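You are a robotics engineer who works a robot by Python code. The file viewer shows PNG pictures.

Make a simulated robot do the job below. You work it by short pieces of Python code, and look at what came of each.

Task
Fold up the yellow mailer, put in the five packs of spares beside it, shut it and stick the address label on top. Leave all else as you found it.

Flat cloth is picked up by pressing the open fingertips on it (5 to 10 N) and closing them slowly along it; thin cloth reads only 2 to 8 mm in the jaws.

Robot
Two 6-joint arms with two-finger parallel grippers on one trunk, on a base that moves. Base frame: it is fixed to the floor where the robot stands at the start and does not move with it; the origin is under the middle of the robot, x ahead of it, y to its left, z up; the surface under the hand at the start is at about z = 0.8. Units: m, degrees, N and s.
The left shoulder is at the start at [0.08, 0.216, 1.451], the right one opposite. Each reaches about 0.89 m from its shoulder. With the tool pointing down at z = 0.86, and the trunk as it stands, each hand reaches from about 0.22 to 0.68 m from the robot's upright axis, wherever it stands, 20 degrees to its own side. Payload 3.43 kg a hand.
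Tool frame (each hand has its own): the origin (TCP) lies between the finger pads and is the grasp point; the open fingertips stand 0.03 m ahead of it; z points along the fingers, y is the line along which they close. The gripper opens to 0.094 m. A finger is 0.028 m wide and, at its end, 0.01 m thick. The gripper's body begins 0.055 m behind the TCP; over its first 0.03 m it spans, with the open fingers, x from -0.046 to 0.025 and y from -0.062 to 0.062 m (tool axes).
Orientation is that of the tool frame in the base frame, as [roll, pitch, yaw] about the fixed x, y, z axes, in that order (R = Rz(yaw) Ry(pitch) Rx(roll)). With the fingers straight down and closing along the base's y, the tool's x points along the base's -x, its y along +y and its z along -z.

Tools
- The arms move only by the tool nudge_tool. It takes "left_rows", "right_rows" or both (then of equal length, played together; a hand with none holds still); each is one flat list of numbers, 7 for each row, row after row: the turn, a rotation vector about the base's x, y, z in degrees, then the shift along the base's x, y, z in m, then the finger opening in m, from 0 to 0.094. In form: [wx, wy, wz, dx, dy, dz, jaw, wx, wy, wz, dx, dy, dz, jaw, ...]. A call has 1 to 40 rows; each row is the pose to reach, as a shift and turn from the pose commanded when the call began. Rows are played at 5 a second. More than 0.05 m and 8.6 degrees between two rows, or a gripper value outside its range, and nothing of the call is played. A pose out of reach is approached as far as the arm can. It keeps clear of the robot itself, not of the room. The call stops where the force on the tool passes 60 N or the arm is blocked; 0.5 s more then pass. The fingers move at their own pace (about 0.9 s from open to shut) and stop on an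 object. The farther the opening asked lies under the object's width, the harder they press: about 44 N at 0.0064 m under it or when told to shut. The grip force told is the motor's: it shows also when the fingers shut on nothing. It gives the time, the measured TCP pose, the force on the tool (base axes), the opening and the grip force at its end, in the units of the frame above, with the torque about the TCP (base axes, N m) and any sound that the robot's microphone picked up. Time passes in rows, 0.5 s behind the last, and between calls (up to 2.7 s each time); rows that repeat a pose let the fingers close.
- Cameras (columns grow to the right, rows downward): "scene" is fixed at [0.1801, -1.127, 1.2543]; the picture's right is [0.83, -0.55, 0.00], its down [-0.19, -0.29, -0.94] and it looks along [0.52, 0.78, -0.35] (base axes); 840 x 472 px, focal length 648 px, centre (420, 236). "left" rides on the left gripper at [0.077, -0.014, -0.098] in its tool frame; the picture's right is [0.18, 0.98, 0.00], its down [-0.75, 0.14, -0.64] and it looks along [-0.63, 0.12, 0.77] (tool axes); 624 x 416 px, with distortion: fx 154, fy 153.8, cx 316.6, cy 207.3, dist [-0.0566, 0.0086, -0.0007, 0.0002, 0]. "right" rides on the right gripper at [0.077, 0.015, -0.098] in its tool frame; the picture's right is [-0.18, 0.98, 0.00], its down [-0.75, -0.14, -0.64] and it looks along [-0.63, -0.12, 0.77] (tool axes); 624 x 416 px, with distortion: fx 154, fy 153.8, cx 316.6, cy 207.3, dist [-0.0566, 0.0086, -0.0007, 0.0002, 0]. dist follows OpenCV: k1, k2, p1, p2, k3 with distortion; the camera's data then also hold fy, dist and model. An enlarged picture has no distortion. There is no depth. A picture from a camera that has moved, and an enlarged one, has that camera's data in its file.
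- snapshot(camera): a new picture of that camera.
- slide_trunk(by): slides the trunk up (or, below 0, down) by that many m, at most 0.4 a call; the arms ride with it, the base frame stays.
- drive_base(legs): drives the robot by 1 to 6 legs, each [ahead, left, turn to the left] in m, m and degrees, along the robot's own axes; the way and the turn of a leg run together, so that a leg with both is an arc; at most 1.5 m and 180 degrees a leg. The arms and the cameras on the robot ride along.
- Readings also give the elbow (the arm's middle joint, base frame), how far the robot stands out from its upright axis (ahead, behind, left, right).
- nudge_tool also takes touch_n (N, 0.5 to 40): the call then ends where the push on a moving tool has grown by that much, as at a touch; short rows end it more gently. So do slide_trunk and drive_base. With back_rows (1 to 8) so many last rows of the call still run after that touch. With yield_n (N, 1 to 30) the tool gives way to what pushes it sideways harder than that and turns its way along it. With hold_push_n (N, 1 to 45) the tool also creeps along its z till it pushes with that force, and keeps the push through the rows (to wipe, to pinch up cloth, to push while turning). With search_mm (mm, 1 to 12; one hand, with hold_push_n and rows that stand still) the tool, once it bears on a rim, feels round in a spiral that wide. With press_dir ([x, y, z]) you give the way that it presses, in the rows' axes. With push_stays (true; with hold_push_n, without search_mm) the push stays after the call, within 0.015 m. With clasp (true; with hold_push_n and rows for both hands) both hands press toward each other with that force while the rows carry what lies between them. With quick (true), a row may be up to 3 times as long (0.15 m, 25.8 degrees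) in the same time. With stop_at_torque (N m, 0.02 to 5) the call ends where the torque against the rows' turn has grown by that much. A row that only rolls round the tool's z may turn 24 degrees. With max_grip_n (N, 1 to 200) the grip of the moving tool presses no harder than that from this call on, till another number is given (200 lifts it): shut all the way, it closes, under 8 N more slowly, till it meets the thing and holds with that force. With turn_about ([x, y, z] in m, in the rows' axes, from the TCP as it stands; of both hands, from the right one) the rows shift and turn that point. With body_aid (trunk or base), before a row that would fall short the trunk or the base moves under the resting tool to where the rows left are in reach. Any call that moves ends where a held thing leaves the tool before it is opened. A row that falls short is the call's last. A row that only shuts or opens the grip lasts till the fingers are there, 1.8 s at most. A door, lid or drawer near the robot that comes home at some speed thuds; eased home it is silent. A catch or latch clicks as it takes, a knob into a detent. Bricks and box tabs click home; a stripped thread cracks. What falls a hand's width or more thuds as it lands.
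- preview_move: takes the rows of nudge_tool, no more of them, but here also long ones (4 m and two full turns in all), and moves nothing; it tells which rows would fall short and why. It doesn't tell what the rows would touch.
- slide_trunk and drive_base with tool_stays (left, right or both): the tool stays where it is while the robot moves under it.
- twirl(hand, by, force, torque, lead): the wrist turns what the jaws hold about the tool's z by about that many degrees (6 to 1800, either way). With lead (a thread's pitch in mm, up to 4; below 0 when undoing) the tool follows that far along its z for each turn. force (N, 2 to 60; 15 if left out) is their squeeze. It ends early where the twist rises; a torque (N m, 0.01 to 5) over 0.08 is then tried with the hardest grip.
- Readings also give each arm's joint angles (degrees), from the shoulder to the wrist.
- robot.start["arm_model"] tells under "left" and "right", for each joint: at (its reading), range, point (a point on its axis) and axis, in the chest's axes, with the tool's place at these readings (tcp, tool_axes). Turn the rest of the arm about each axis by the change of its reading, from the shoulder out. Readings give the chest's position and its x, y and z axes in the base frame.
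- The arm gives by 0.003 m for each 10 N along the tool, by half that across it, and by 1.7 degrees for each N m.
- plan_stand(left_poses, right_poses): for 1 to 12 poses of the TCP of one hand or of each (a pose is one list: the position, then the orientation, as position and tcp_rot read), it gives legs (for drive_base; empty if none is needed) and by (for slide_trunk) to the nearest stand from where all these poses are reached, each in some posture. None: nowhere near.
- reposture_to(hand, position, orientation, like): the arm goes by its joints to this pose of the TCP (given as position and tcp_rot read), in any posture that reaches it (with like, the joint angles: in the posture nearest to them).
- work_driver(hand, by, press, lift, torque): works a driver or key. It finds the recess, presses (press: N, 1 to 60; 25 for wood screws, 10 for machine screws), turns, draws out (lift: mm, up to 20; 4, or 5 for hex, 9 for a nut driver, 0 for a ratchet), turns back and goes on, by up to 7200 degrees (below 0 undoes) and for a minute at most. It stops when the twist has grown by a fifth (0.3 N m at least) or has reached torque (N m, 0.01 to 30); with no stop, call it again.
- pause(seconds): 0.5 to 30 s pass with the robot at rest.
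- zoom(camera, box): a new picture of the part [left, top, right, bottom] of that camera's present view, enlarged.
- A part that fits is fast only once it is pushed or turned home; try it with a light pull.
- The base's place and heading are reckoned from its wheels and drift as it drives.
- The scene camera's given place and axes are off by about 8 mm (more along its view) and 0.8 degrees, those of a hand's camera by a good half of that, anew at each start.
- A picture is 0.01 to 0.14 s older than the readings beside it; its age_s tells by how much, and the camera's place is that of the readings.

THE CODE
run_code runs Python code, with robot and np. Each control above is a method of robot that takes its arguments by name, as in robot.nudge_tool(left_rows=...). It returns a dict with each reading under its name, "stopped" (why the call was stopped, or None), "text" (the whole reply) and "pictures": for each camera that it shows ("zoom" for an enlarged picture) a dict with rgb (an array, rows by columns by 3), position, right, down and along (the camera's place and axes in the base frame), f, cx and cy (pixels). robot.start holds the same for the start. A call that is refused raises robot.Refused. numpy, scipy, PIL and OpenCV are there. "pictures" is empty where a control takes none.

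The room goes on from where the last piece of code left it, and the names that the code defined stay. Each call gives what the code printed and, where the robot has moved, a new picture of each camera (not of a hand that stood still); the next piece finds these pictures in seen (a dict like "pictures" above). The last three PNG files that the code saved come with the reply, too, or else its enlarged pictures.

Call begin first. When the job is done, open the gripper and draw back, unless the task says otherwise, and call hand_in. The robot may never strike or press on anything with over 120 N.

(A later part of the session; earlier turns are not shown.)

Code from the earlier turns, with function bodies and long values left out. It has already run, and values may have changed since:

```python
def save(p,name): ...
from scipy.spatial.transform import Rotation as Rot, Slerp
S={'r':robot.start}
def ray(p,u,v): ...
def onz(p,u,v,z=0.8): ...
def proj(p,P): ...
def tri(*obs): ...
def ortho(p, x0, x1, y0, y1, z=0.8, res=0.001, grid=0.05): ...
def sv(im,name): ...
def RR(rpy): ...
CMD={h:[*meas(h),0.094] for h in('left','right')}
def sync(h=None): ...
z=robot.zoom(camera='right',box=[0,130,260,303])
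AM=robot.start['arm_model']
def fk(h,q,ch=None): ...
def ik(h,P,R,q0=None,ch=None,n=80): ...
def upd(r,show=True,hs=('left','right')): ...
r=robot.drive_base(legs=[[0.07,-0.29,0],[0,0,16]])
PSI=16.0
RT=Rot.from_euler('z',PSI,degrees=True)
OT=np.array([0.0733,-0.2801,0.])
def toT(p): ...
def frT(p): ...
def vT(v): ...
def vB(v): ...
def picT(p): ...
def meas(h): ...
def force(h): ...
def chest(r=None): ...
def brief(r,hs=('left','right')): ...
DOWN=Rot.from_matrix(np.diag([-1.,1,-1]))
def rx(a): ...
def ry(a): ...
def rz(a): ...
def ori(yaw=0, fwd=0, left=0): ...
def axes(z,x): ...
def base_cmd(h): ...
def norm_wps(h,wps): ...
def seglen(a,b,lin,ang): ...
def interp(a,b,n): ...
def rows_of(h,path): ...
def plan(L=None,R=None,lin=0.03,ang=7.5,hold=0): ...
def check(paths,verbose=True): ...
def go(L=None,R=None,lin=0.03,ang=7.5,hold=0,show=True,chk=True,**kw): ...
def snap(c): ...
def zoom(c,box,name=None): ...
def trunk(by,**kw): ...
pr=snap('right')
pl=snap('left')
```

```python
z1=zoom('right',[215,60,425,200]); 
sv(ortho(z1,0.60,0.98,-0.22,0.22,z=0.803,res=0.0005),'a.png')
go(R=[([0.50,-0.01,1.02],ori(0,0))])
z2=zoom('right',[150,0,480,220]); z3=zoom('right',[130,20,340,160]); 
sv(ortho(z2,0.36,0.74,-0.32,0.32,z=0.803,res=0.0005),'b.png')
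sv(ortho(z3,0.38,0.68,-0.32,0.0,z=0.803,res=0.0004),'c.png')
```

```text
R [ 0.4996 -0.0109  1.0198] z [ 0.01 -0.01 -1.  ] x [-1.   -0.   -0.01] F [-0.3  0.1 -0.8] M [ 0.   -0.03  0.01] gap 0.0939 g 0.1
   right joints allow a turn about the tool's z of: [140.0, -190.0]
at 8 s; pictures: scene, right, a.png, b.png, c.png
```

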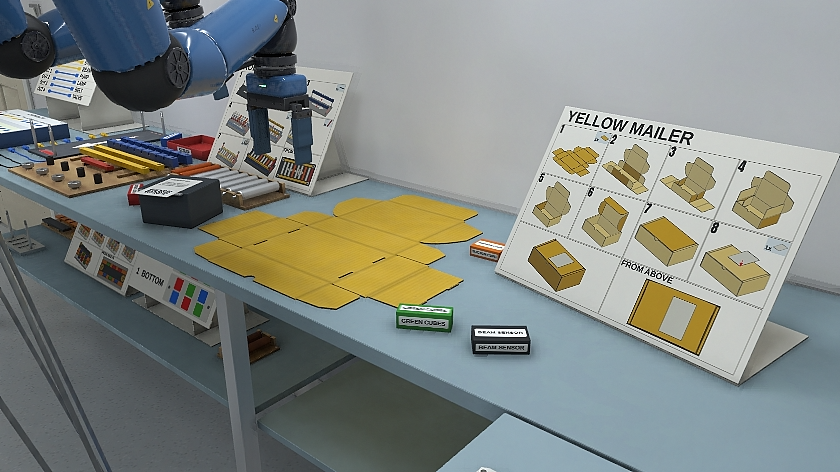

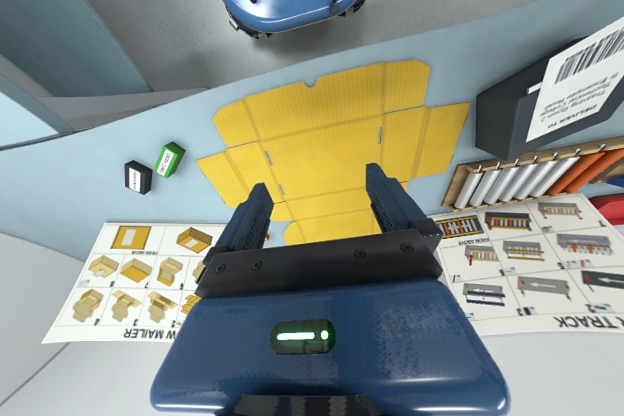

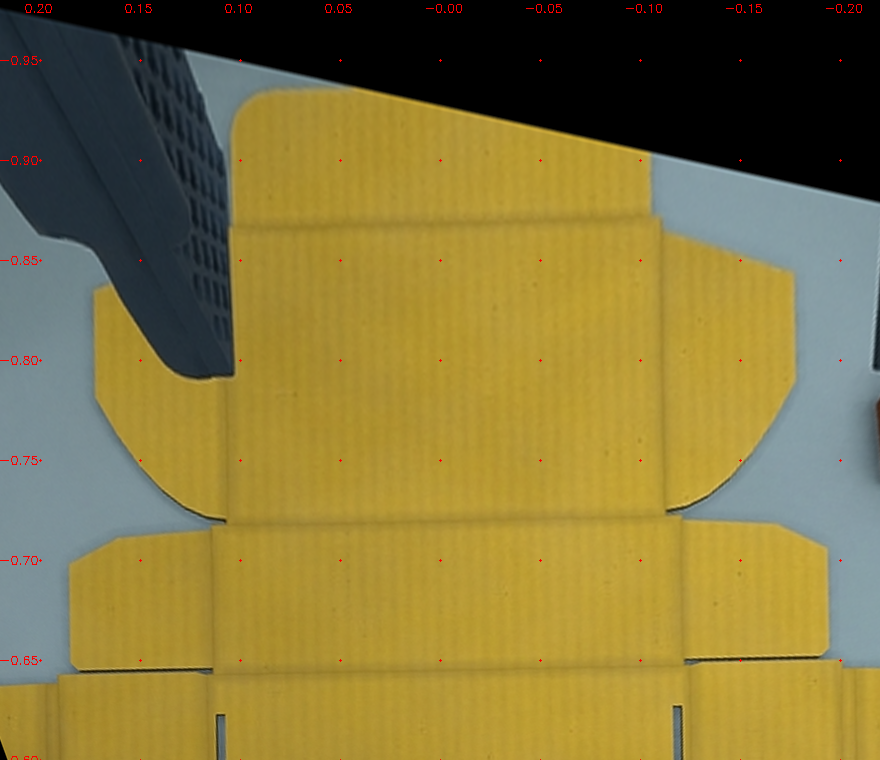

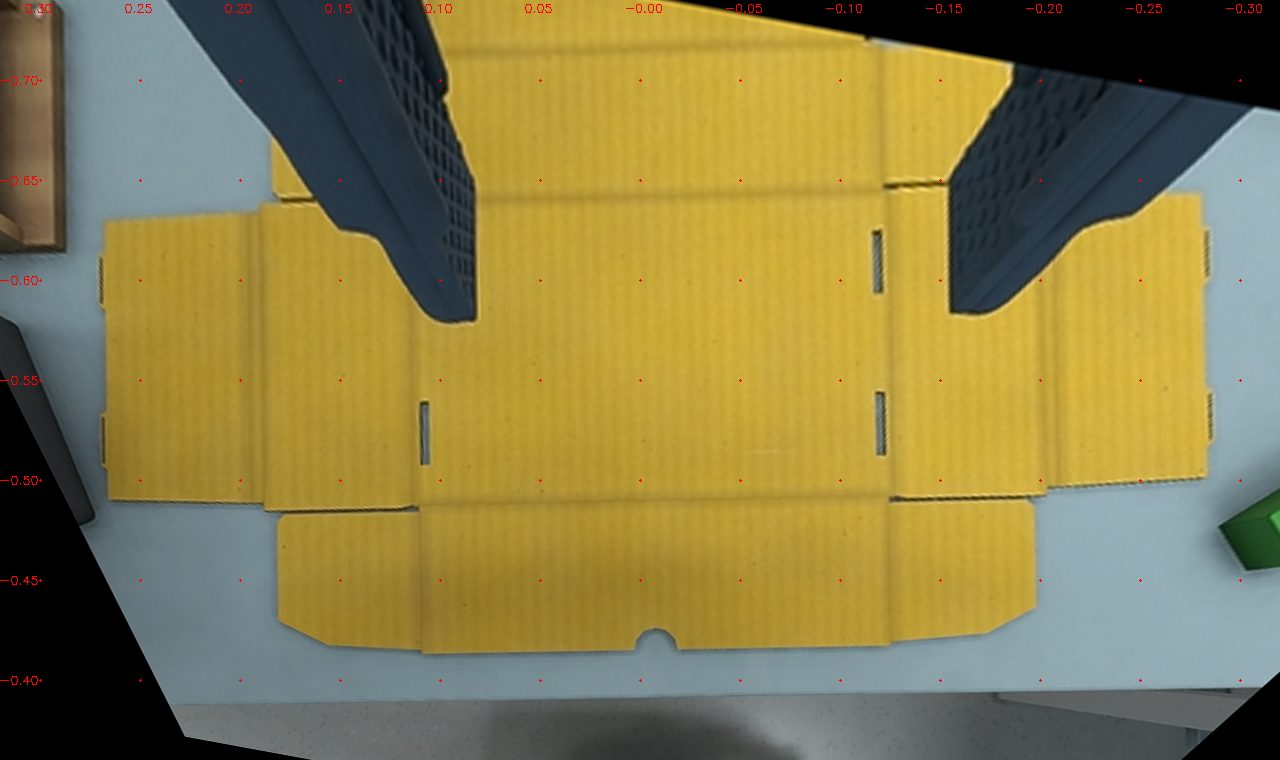

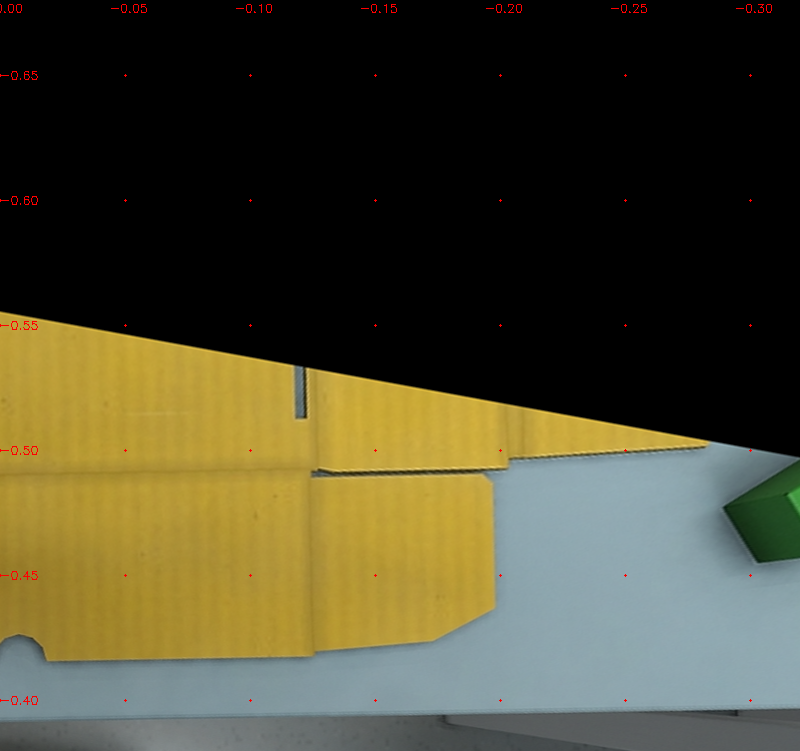

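```python
TIP=0.03
def tcp_for(pt,R,off):  # TCP so that tool point off lies at pt
    return np.array(pt,float)-R.apply(off)
def tool_pt(h,off):
    p,R=meas(h); return p+R.apply(off)
go(R=[([0.45,-0.12,0.98],ori(90))],L=[([0.57,0.12,1.0],ori(-90))])
go(L=[([0.58,0.075,0.86],ori(-90),0.05)],R=[([0.45,-0.12,0.92],ori(90))])
r=go(L=[([0.58,0.075,0.815],None)],lin=0.002,touch_n=3)
r=robot.pause(seconds=0.5); upd(r)
zl=zoom('left',[200,60,440,220],'a.png'); zr=zoom('right',[200,60,440,220],'b.png'); zoom('scene',[220,130,440,310],'c.png')
```

```text
L [0.5699 0.1209 1.0003] z [-0.01  0.   -1.  ] x [0. 1. 0.] F [ 1.3 -0.5  1.1] M [ 0.01  0.01 -0.01] gap 0.094 g 0.1
  R [ 0.4486 -0.1202  0.98  ] z [-0.01 -0.   -1.  ] x [-0. -1.  0.] F [-0.3  0.2  0.1] M [-0.02  0.02  0.01] gap 0.0939 g 0.0
   left joints allow a turn about the tool's z of: [90.0, -250.0] | right joints allow a turn about the tool's z of: [240.0, -90.0]
  L [0.582  0.0754 0.8578] z [ 0. -0. -1.] x [ 0.  1. -0.] F [-0.2 -0.3  0.8] M [ 0.02 -0.03 -0.03] gap 0.0497 g 0.1
  R [ 0.4518 -0.1219  0.9187] z [ 0. -0. -1.] x [ 0. -1.  0.] F [-0.9  0.7 -0.2] M [ 0.02 -0.02 -0.02] gap 0.0939 g 0.1
   left joints allow a turn about the tool's z of: [90.0, -240.0] | right joints allow a turn about the tool's z of: [240.0, -90.0]
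  IK left worst 0.0249 row 21 / 22 [-15.  44.   0.   7.   0. -50. -74.] maxstep 7
Traceback (most recent call last):
  File "code9", line 9, in <module>
    r=go(L=[([0.58,0.075,0.815],None)],lin=0.002,touch_n=3)
  File "code7", line 77, in go
    if chk and not check(paths,False): raise RuntimeError('ik check failed')
                                       ^^^^^^^^^^^^^^^^^^^^^^^^^^^^^^^^^^^^^
RuntimeError: ik check failed
at 12 s; pictures: scene, right, left
```

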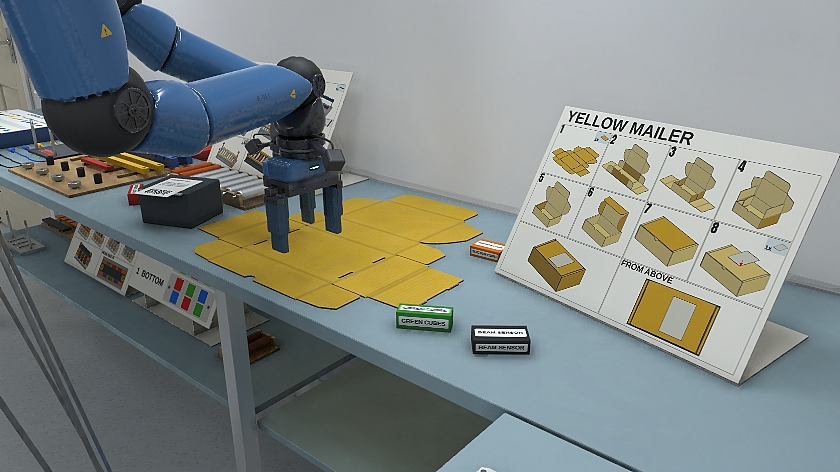

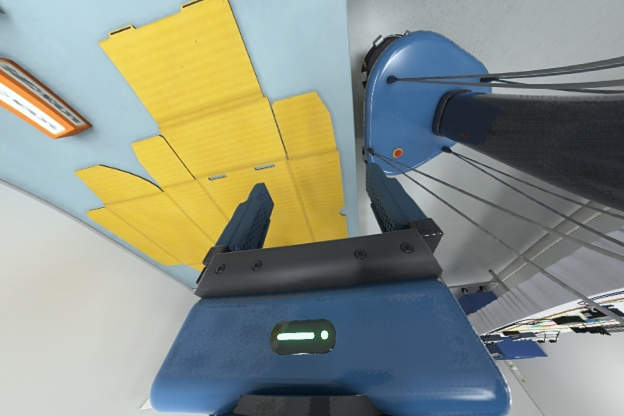

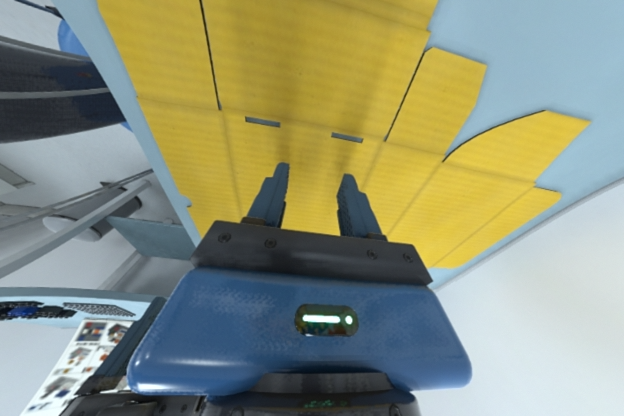

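```python
def reach(h,P,R,cz=None,dx=0,dy=0,tries=None):
    c,C=chest(); c=c.copy()
    if cz: c[2]=cz
    c[0]+=dx; c[1]+=dy
    return ik(h,np.array(P,float),R,tries,(c,C),n=200)
for cz in(1.45,1.40,1.35,1.30,1.25):
    for z in(0.83,0.92,1.0):
        ok=[round(a,2) for a in np.arange(0.3,0.9,0.02) if reach('right',[a,-0.08,z],ori(90),cz)[1]<0.001]
        print(cz,z,ok[:1],ok[-1:], 'elbow z',reach('right',[0.55,-0.08,z],ori(90),cz)[2][3])
```

```text
1.45 0.83 [np.float64(0.3)] [np.float64(0.6)] elbow z [ 0.2595 -0.1636  1.1394]
1.45 0.92 [np.float64(0.3)] [np.float64(0.66)] elbow z [ 0.2428 -0.1684  1.1294]
1.45 1.0 [np.float64(0.48)] [np.float64(0.7)] elbow z [ 0.2504 -0.1662  1.1338]
1.4 0.83 [np.float64(0.3)] [np.float64(0.64)] elbow z [ 0.2459 -0.1675  1.0812]
1.4 0.92 [np.float64(0.3)] [np.float64(0.68)] elbow z [ 0.2457 -0.1676  1.0811]
1.4 1.0 [np.float64(0.58)] [np.float64(0.7)] elbow z [ 0.2628 -0.1626  1.0916]
1.35 0.83 [np.float64(0.3)] [np.float64(0.66)] elbow z [ 0.2428 -0.1684  1.0294]
1.35 0.92 [np.float64(0.54)] [np.float64(0.7)] elbow z [ 0.2547 -0.165   1.0364]
1.35 1.0 [np.float64(0.64)] [np.float64(0.72)] elbow z [ 0.2806 -0.1575  1.0539]
1.3 0.83 [np.float64(0.3)] [np.float64(0.68)] elbow z [ 0.247  -0.1672  0.9818]
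1.3 0.92 [np.float64(0.6)] [np.float64(0.72)] elbow z [ 0.2693 -0.1608  0.9959]
1.3 1.0 [np.float64(0.68)] [np.float64(0.74)] elbow z [ 0.3032 -0.151   1.0222]
1.25 0.83 [np.float64(0.56)] [np.float64(0.7)] elbow z [ 0.2573 -0.1642  0.938 ]
1.25 0.92 [np.float64(0.66)] [np.float64(0.72)] elbow z [ 0.2891 -0.1551  0.9605]
1.25 1.0 [np.float64(0.7)] [np.float64(0.74)] elbow z [ 0.3291 -0.1435  0.9976]
at 12 s; pictures: none, as the robot has not moved
```

```python
trunk(1.42-chest()[0][2],tool_stays='both')
r=go(L=[([0.58,0.075,0.815],ori(-90))],lin=0.002,touch_n=3)
r=robot.pause(seconds=0.5); upd(r)
zl=zoom('left',[200,60,440,220],'a.png'); zoom('scene',[220,130,440,310],'c.png');
```

```text
L [0.5815 0.0739 0.8596] z [ 0. -0. -1.] x [ 0.  1. -0.] F [-0.5  0.4  0.9] M [ 0.03  0.01 -0.01] gap 0.0497 g 0.1
  R [ 0.4503 -0.1206  0.9207] z [ 0. -0. -1.] x [ 0. -1.  0.] F [ 1.  -0.5  0.8] M [-0.01  0.01  0.02] gap 0.0939 g 0.1
  travel [-0.751, 0.089] chest [-0.0018 -0.0003  1.4215]
  L [0.5817 0.0756 0.8322] z [ 0. -0. -1.] x [0. 1. 0.] F [0.4 0.1 0.6] M [0.01 0.01 0.  ] gap 0.0497 g 0.2
  STOPPED stopped in row 16 (left hand): the force on the tool changed by as much as was asked; the commanded pose now lies on the row's line, as far along as the tool got
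   left joints allow a turn about the tool's z of: [90.0, -240.0] | stopped in row 16 (left hand): the force on the tool changed by as much as was asked; the commanded pose now lies on the row's line, as far along as the tool got
  L [0.5815 0.0755 0.8322] z [ 0. -0. -1.] x [0. 1. 0.] F [-0.   0.6  0.5] M [-0.03  0.05  0.01] gap 0.0497 g 0.0
  R [ 0.4506 -0.1205  0.9196] z [ 0. -0. -1.] x [ 0. -1.  0.] F [-0.5  0.3 -0.2] M [0.01 0.03 0.07] gap 0.0939 g 0.1
at 19 s; pictures: scene, left, a.png, c.png
```

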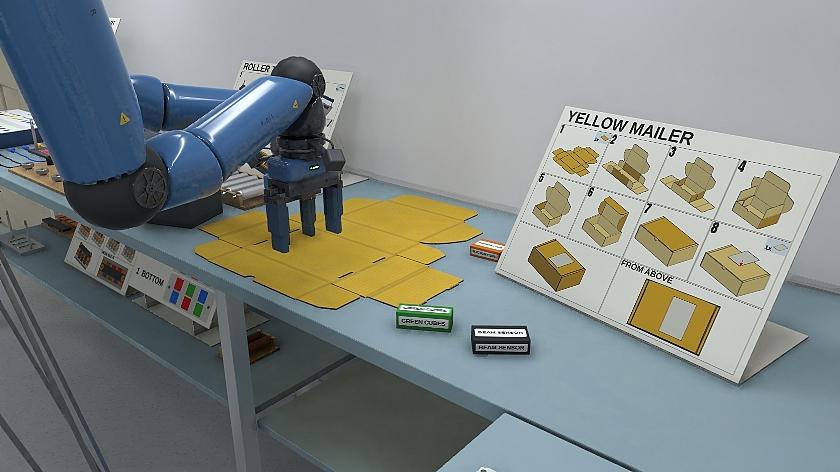

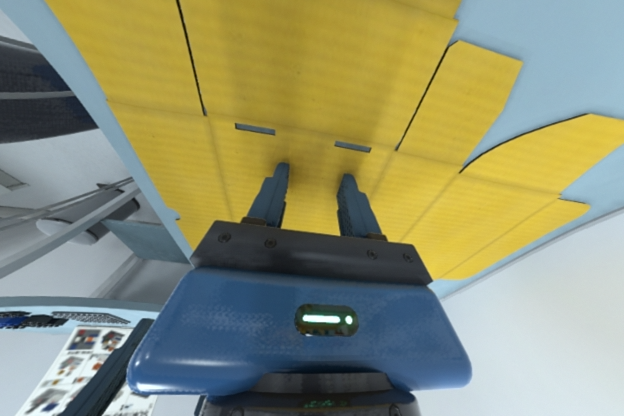

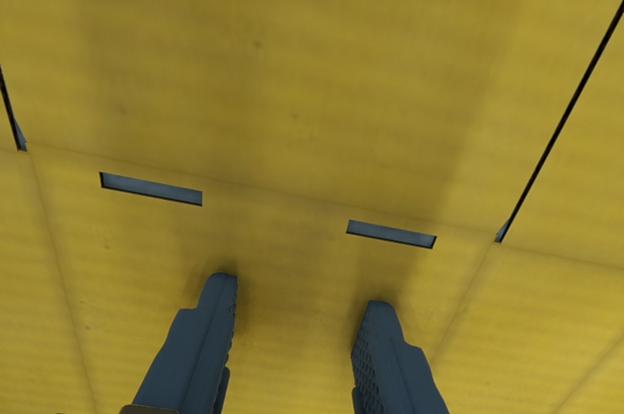

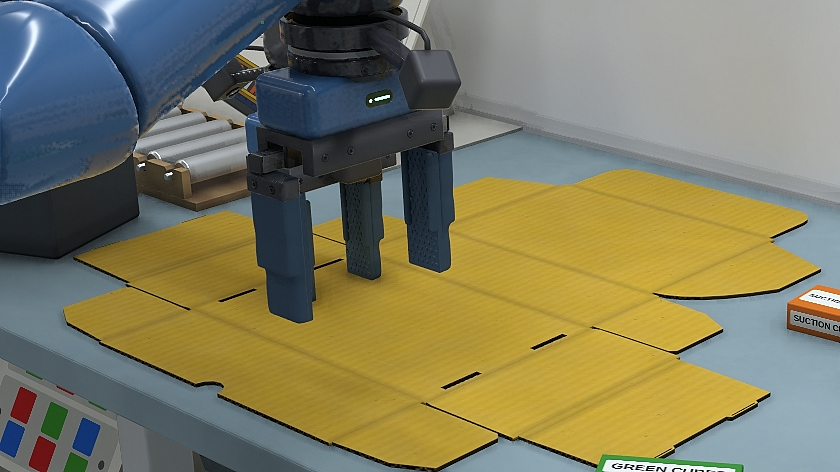

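```python
_b=brief
def brief(r,hs=('left','right')):
    for h in hs:
        p,R=meas(h); M=R.as_matrix()
        print(' ',h[0].upper(),np.round(p,4),'z',np.round(M[:,2],2),'x',np.round(M[:,0],2),'F',np.round(force(h),1),'M',np.round(vT(r[h+'_moment']),2),'gap',r[h+'_finger_gap'],'g',r[h+'_gripper_force'])
    ex=[l for l in r['text'].split('\n') if not any(l.startswith(k) for k in('left_','right_','time','trunk travel','robot x','stands out','chest ','at ')) and 'joints allow a turn' not in l and l.strip()!=str(r['stopped'])]
    if r['stopped']: print('  STOPPED',r['stopped'][:110])
    if ex: print('  ',' | '.join(ex))
def press(h,n,rows=8,**kw):
    base_cmd(h); j=CMD[h][2]
    r=robot.nudge_tool(**{h+'_rows':[0,0,0,0,0,0,j]*rows},hold_push_n=n,push_stays=True,**kw); upd(r,hs=(h,))
    p,Rm=meas(h); f=force(h); z=Rm.as_matrix()[:,2]; fz=f@z
    CMD[h][0]=p-0.0003*fz*z-0.00015*(f-fz*z); CMD[h][1]=Rm
    return r
press('left',20)
Rw=ori(90,6); offN=np.array([0,0.047,0.03])
go(R=[(tcp_for([0.407,-0.065,0.815],Rw,offN),Rw)])
r=go(R=[(tcp_for([0.407,-0.065,0.79],Rw,offN),Rw)],lin=0.0015,touch_n=3)
print(tool_pt('right',offN))
zoom('right',[270,80,450,200],'a.png'); zoom('scene',[230,220,370,310],'c.png');
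```

```text
L [0.5818 0.0756 0.832 ] z [ 0. -0. -1.] x [0. 1. 0.] F [-3.9  1.4 19.9] M [0.05 0.26 0.01] gap 0.0502 g 0.7
  R [ 0.4518 -0.064   0.8483] z [ 0.1   0.   -0.99] x [ 0. -1.  0.] F [-0.9 -0.3 -0.2] M [-0.03 -0.    0.01] gap 0.0939 g 0.0
  R [ 0.4519 -0.0637  0.8357] z [ 0.1  0.  -1. ] x [ 0. -1.  0.] F [0.3 0.6 0.3] M [0.03 0.01 0.02] gap 0.0939 g 0.1
  STOPPED stopped in row 11 (right hand): the force on the tool changed by as much as was asked; the commanded pose now 
[ 0.4082 -0.0639  0.8012]
at 25 s; pictures: scene, right, a.png, c.png
```

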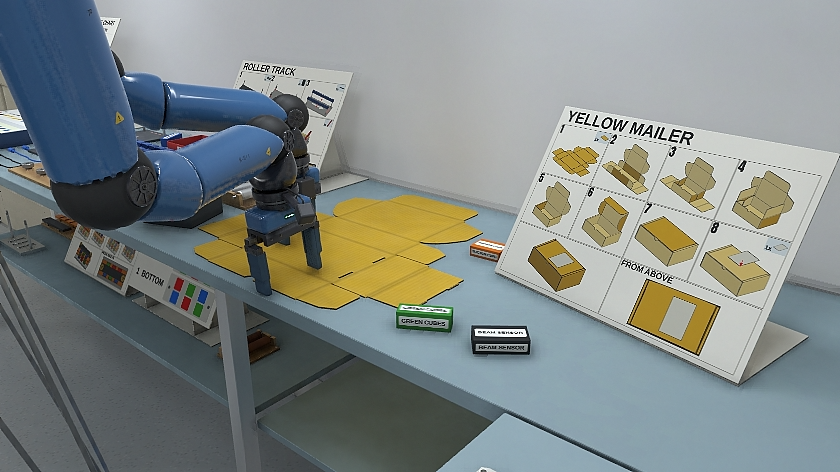

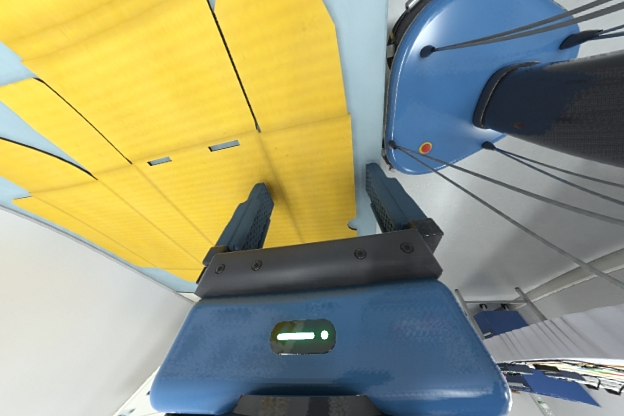

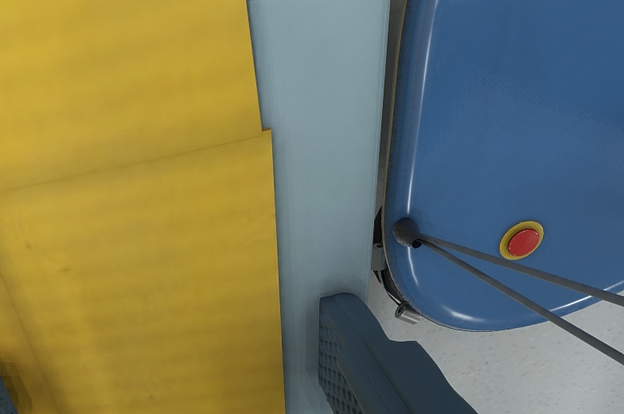

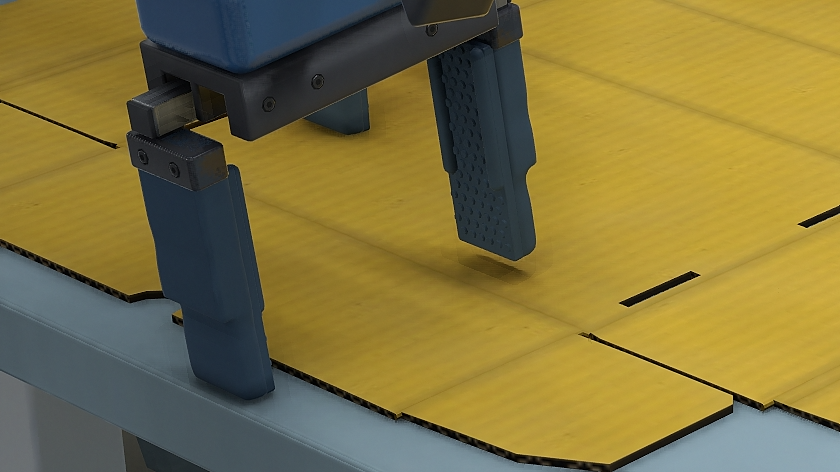

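```python
r=go(R=[(tcp_for([0.423,-0.064,0.8015],Rw,offN),Rw)],lin=0.0012,touch_n=4)
e0=tool_pt('right',offN); print(e0)
S['keep_right']=True
ac=0.491; 
r0=ac-e0[0]-0.0015
for th in (2,5,9,14):
    t=np.radians(th)
    go(R=[(tcp_for([ac-r0*np.cos(t),-0.064,0.8015+r0*np.sin(t)],Rw,offN),Rw)],lin=0.003,hold=2)
zoom('right',[270,80,450,200],'a.png'); zoom('scene',[230,220,370,310],'c.png');
```

```text
R [ 0.4533 -0.0656  0.8354] z [ 0.1  -0.   -0.99] x [-0. -1.  0.] F [ 0.1 -0.1 -0.1] M [-0.04  0.03  0.01] gap 0.0939 g 0.1
  STOPPED stopped in row 3 (right hand): the force on the tool changed by as much as was asked; the commanded pose now l
[ 0.4097 -0.0656  0.8007]
  R [ 0.4538 -0.0618  0.8396] z [ 0.11 -0.   -0.99] x [-0. -1.  0.] F [ 0.6  0.2 -0.1] M [-0.01  0.   -0.01] gap 0.0939 g 0.1
  R [ 0.4559 -0.0625  0.8439] z [ 0.11 -0.   -0.99] x [-0. -1.  0.] F [ 0.1  0.5 -0.2] M [ 0.02 -0.01  0.03] gap 0.0939 g 0.1
  R [ 0.4549 -0.0631  0.8487] z [ 0.11 -0.   -0.99] x [-0. -1.  0.] F [-0.4  0.1 -0.6] M [ 0.01 -0.02  0.  ] gap 0.0939 g 0.0
  R [ 0.4557 -0.064   0.8545] z [ 0.11 -0.   -0.99] x [-0. -1.  0.] F [-0.4  0.3  0.2] M [0.01 0.03 0.01] gap 0.0939 g 0.1
at 30 s; pictures: scene, right, a.png, c.png
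```

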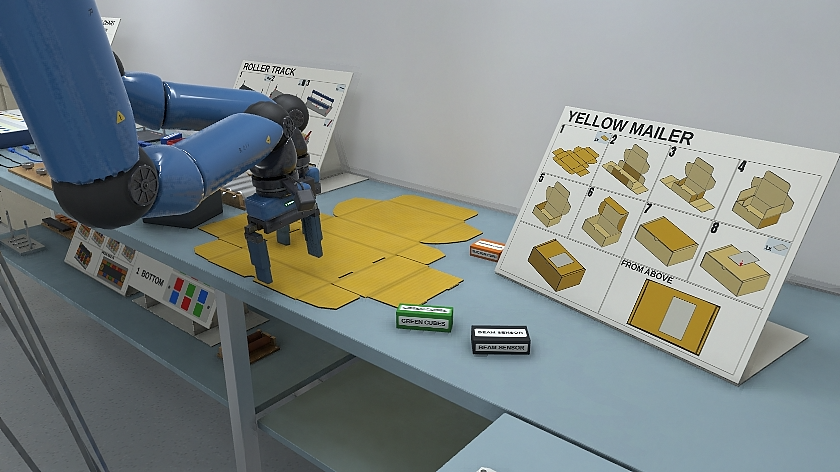

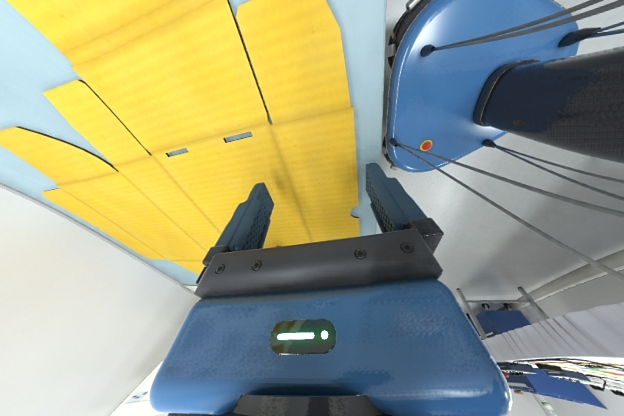

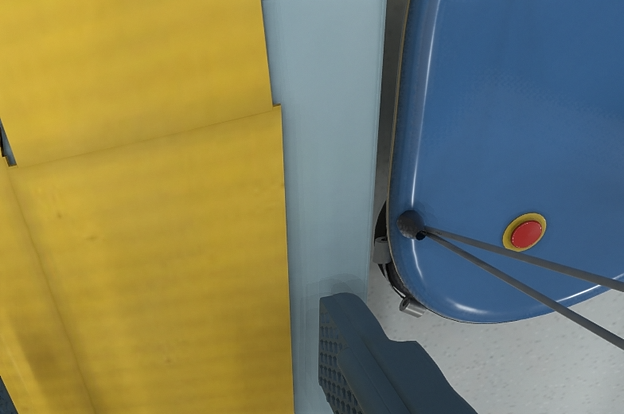

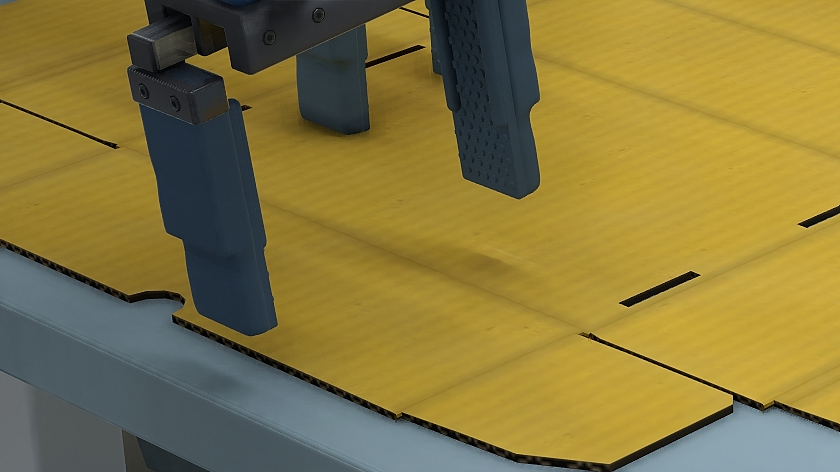

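```python
go(R=[(tcp_for([0.410,-0.064,0.808],Rw,offN),Rw),(tcp_for([0.411,-0.064,0.8005],Rw,offN),Rw)],lin=0.003,hold=2)
for a in (0.415,0.418,0.420,0.422):
    go(R=[(tcp_for([a,-0.064,0.8005],Rw,offN),Rw)],lin=0.002,hold=3)
    print(tool_pt('right',offN),force('left'))
    if force('right')[0]<-7: break
zoom('right',[270,80,450,200],'a.png'); zoom('scene',[230,220,370,310],'c.png');
```

```text
R [ 0.4551 -0.064   0.8363] z [ 0.11 -0.   -0.99] x [-0. -1.  0.] F [0.4 0.3 2.6] M [0.04 0.12 0.04] gap 0.0938 g 0.0
  R [ 0.4583 -0.063   0.8359] z [ 0.11 -0.   -0.99] x [-0. -1.  0.] F [0.  0.  0.1] M [-0.01  0.01  0.02] gap 0.0939 g 0.0
[ 0.4148 -0.0628  0.8011] [-2.9799  0.8545 19.8   ]
  R [ 0.4606 -0.0628  0.8365] z [ 0.11 -0.   -0.99] x [-0. -1.  0.] F [-0.9 -0.9 -0.2] M [-0.04  0.03 -0.01] gap 0.0939 g 0.0
[ 0.4171 -0.0626  0.8017] [-3.2266  1.4454 21.3   ]
  R [ 0.4612 -0.0633  0.8361] z [ 0.1  -0.   -0.99] x [-0. -1.  0.] F [-2.6  1.3  0.8] M [ 0.06  0.11 -0.02] gap 0.0939 g 0.0
[ 0.4175 -0.0633  0.8015] [-3.035   0.6622 20.6   ]
  R [ 0.4624 -0.0637  0.8351] z [ 0.09  0.   -1.  ] x [ 0. -1.  0.] F [-6.5 -0.5  2.6] M [-0.    0.31  0.08] gap 0.0939 g 0.3
[ 0.4184 -0.0637  0.8008] [-1.1521  1.7868 19.9   ]
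at 36 s; pictures: scene, right, a.png, c.png
```

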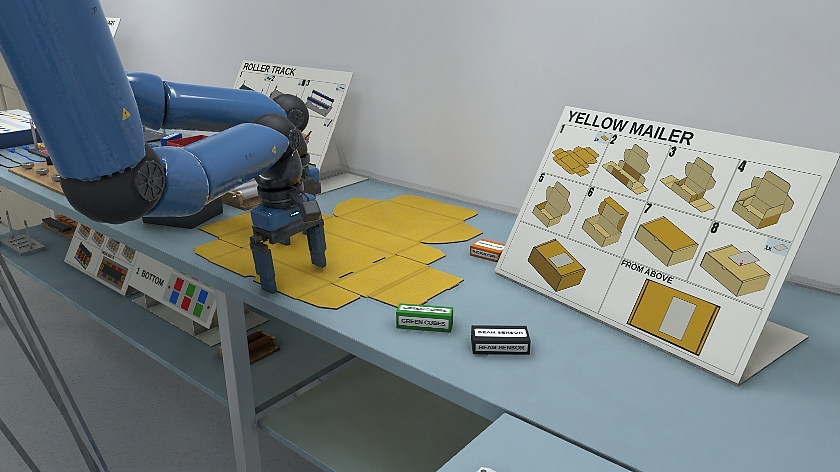

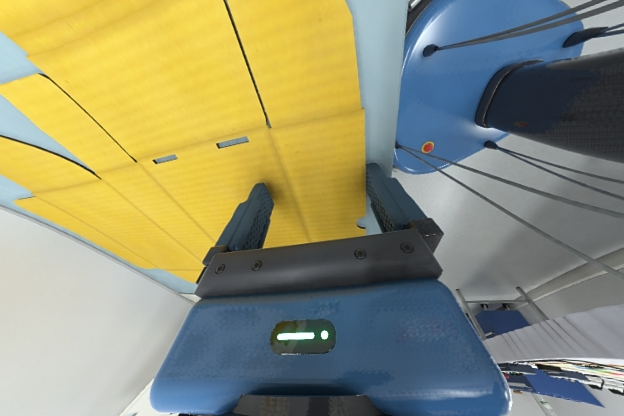

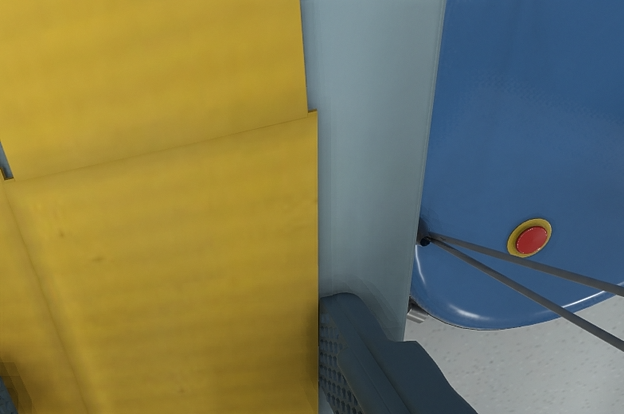

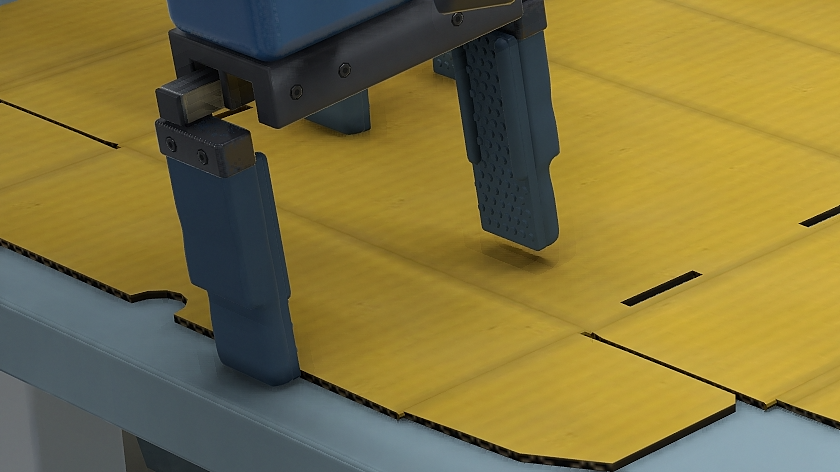

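```python
ac=0.493; r0=ac-0.4225
for th in (3,7,12,18):
    t=np.radians(th)
    go(R=[(tcp_for([ac-r0*np.cos(t),-0.064,0.8005+r0*np.sin(t)],Rw,offN),Rw)],lin=0.003,hold=2)
    print(tool_pt('right',offN),force('left'))
zoom('right',[270,80,450,200],'a.png'); zoom('scene',[230,220,370,310],'c.png');
```

```text
R [ 0.4658 -0.0632  0.8387] z [ 0.1  -0.   -0.99] x [-0. -1.  0.] F [-0.1  0.   0.2] M [ 0.04 -0.   -0.01] gap 0.0939 g 0.1
[ 0.4222 -0.0632  0.804 ] [-2.7191  0.6757 21.2   ]
  R [ 0.4666 -0.0643  0.8443] z [ 0.11 -0.   -0.99] x [-0. -1.  0.] F [ 0.5 -0.7 -0.4] M [0.02 0.02 0.  ] gap 0.0939 g 0.0
[ 0.423  -0.0643  0.8095] [-2.018   1.3068 20.7   ]
  R [ 0.4664 -0.064   0.8493] z [ 0.11 -0.   -0.99] x [-0. -1.  0.] F [ 1.1 -0.2  0.2] M [-0.05  0.01 -0.03] gap 0.0939 g 0.0
[ 0.4229 -0.064   0.8145] [-2.2795  0.7577 19.6   ]
  R [ 0.4709 -0.0632  0.8569] z [ 0.11 -0.   -0.99] x [-0. -1.  0.] F [-1.3 -0.2 -0.1] M [ 0.02  0.02 -0.02] gap 0.0939 g 0.1
[ 0.4274 -0.0631  0.8221] [-0.6312  0.7011 20.1   ]
at 40 s; pictures: scene, right, a.png, c.png
```

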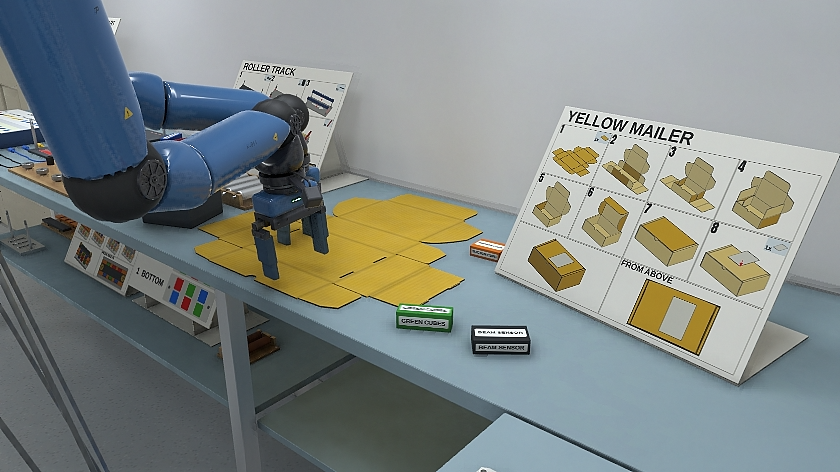

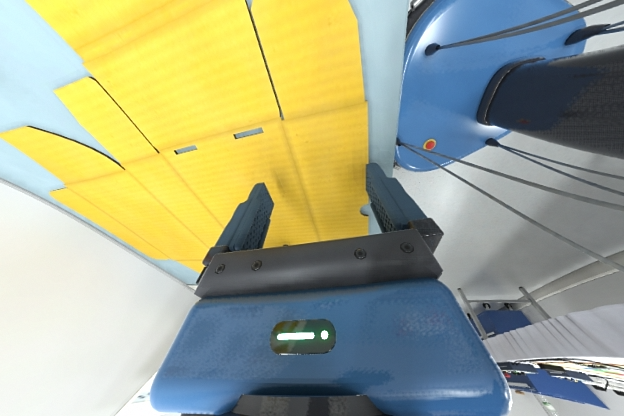

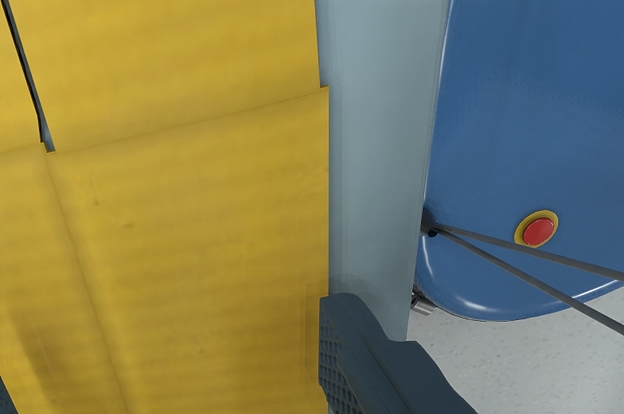

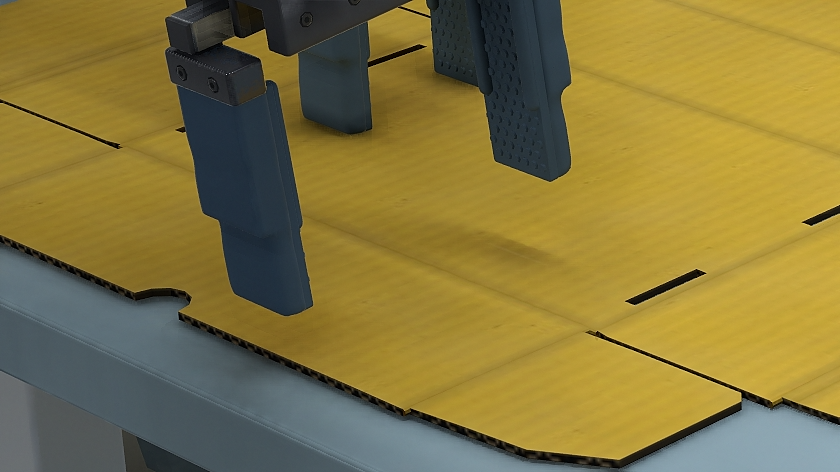

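```python
S['keep_right']=False
go(R=[(tcp_for([0.408,-0.07,0.83],Rw,offN),Rw)])
Rh=ori(-90,0,-25); offT=np.array([0,0,0.03])
go(L=[(meas('left')[0]+[0,0,0.025],None),(tcp_for([0.58,0.03,0.825],Rh,offT),Rh,0.094)],hold=3)
go(L=[(tcp_for([0.58,0.03,0.795],Rh,offT),Rh)],lin=0.002,touch_n=3)
press('left',30,press_dir=[0,0,-1])
print(tool_pt('left',offT))
zoom('scene',[220,130,440,310],'c.png');
```

```text
R [ 0.4492 -0.0705  0.8658] z [ 0.11  0.   -0.99] x [ 0. -1. -0.] F [ 0.3 -0.1  1.1] M [-0.01  0.   -0.02] gap 0.0939 g 0.1
  L [0.5789 0.0433 0.8491] z [ 0.   -0.43 -0.9 ] x [-0.    0.9  -0.43] F [ 0.4 -0.5  0. ] M [0.01 0.02 0.  ] gap 0.0939 g 0.0
  L [0.5801 0.0418 0.8363] z [ 0.   -0.42 -0.91] x [-0.    0.91 -0.42] F [-0.5  0.7  0.3] M [0.03 0.02 0.  ] gap 0.0939 g 0.0
  STOPPED stopped in row 9 (left hand): the force on the tool changed by as much as was asked; the commanded pose now li
  L [0.5802 0.0428 0.836 ] z [ 0.   -0.43 -0.9 ] x [-0.    0.9  -0.43] F [-8.3  1.2 30.5] M [-0.01  0.2   0.04] gap 0.0938 g 0.1
[0.5802 0.03   0.8089]
at 47 s; pictures: scene, right, left, c.png
```

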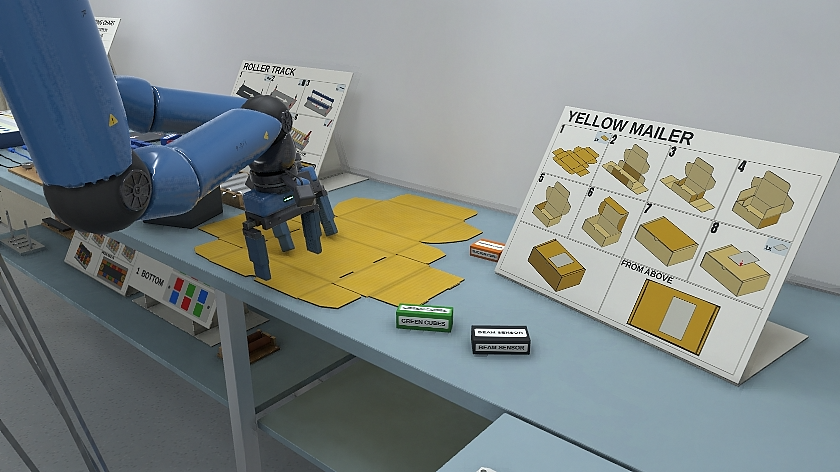

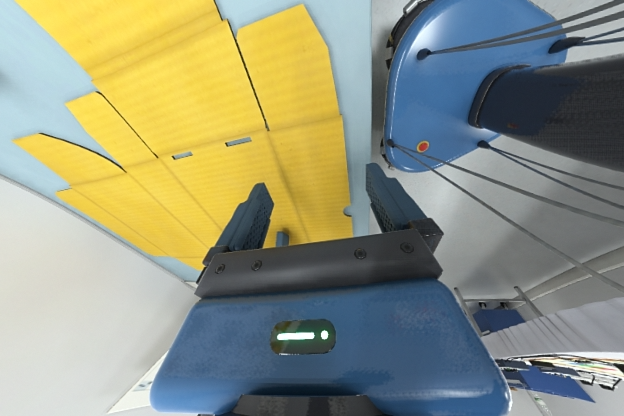

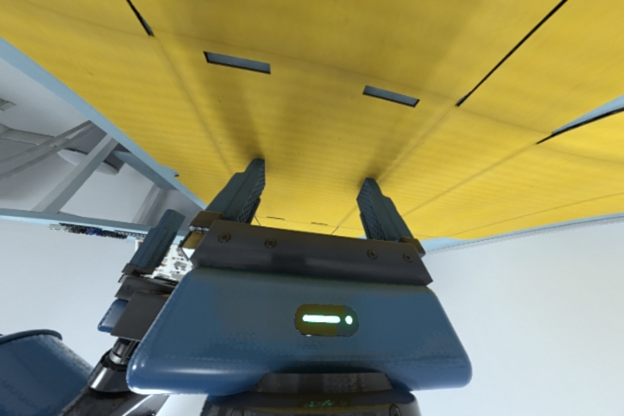

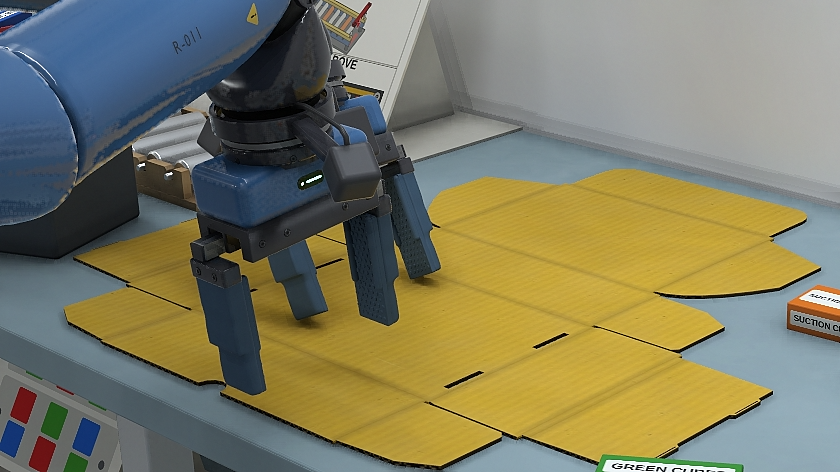

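```python
def dirB(v): return [float(x) for x in vB(v)]
S['keep_right']=True
go(R=[(tcp_for([0.412,-0.064,0.808],Rw,offN),Rw),(tcp_for([0.414,-0.064,0.8003],Rw,offN),Rw),(tcp_for([0.419,-0.064,0.8003],Rw,offN),Rw)],lin=0.003,hold=1)
p=CMD['right'][0].copy()
go(R=[(p,Rw)],hold=8,hold_push_n=8,press_dir=dirB([1,0,0]))
print(tool_pt('right',offN),force('left'))
p=CMD['right'][0].copy()
go(R=[(p+[0.0005,0,0.010],None)],lin=0.001,hold=1,hold_push_n=8,press_dir=dirB([1,0,0]))
print(tool_pt('right',offN),force('left'))
zoom('right',[270,80,450,200],'a.png'); zoom('scene',[230,220,370,310],'c.png');
```

```text
R [ 0.4599 -0.0646  0.8363] z [ 0.11  0.   -0.99] x [ 0. -1. -0.] F [-1.7  0.7  1.7] M [ 0.02  0.12 -0.05] gap 0.0939 g 0.1
  R [ 0.4646 -0.0661  0.8351] z [ 0.09  0.   -1.  ] x [ 0.01 -1.   -0.  ] F [-7.6  0.5  1.6] M [-0.02  0.34  0.07] gap 0.0939 g 0.2
[ 0.4206 -0.0663  0.8008] [-5.2573  3.7962 29.5   ]
  R [ 0.4707 -0.0646  0.8441] z [ 0.11  0.   -0.99] x [ 0.01 -1.   -0.  ] F [ 0.6 -0.3 -0.2] M [-0.01  0.   -0.02] gap 0.0939 g 0.1
[ 0.4273 -0.0647  0.8092] [-4.9569  1.9415 31.7   ]
at 55 s; pictures: scene, right, a.png, c.png
```

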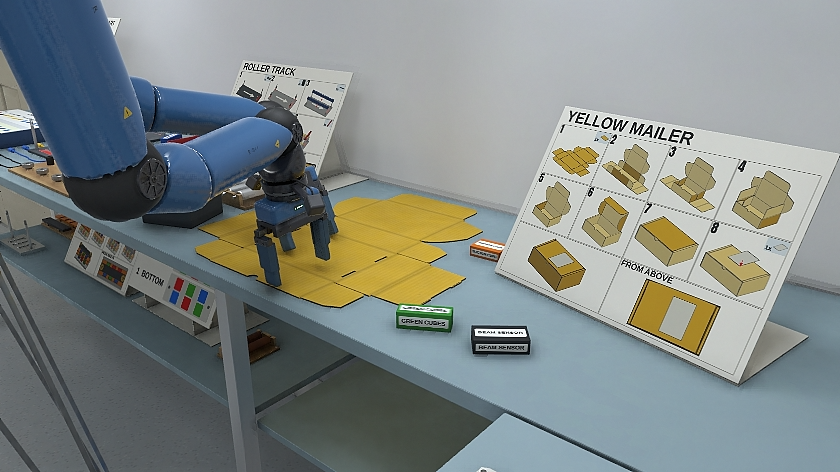

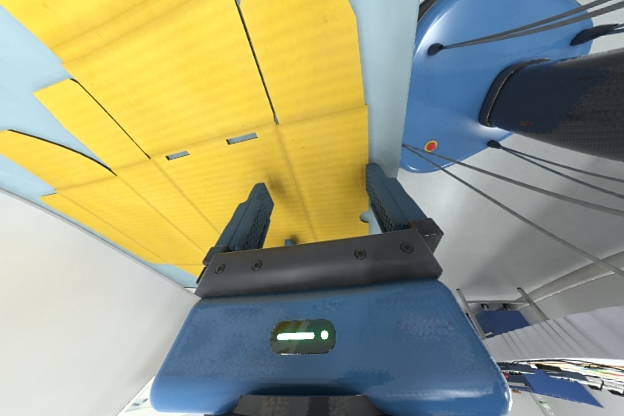

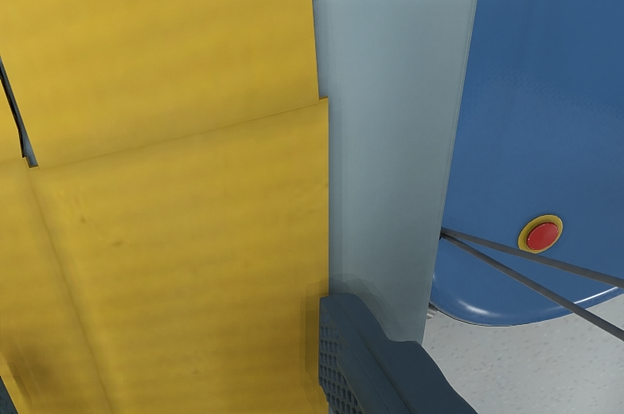

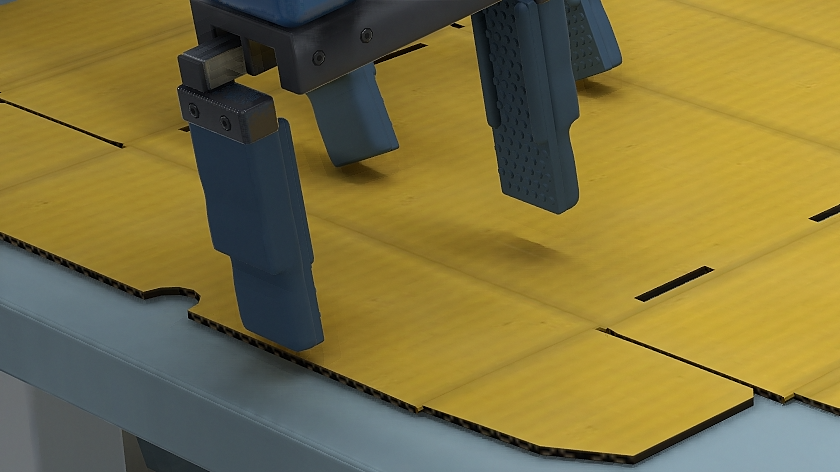

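```python
S['keep_right']=False
go(R=[([0.46,-0.08,0.92],None),([0.48,-0.30,0.96],ori(0,0))])
go(L=[(meas('left')[0]+[0,0,0.04],None),([0.52,0.20,0.98],ori(0,5))])
z2=zoom('right',[130,0,490,240]); z3=zoom('left',[130,0,490,240])
sv(ortho(z2,0.36,0.74,-0.62,0.0,z=0.80,res=0.0005),'a.png')
sv(ortho(z3,0.36,0.74,-0.1,0.52,z=0.803,res=0.0005),'b.png')
zoom('scene',[380,280,550,376],'c.png');
```

```text
R [ 0.479  -0.3009  0.9612] z [ 0.  0. -1.] x [-1.    0.01  0.  ] F [-0.1 -0.2  0.1] M [ 0.01 -0.03 -0.02] gap 0.0939 g 0.0
  L [0.5174 0.2017 0.9736] z [ 0.08  0.   -1.  ] x [-1.   -0.   -0.08] F [-0.6 -0.6 -0.4] M [ 0.01  0.03 -0.01] gap 0.0941 g 0.1
at 62 s; pictures: scene, right, left, a.png, b.png, c.png
```

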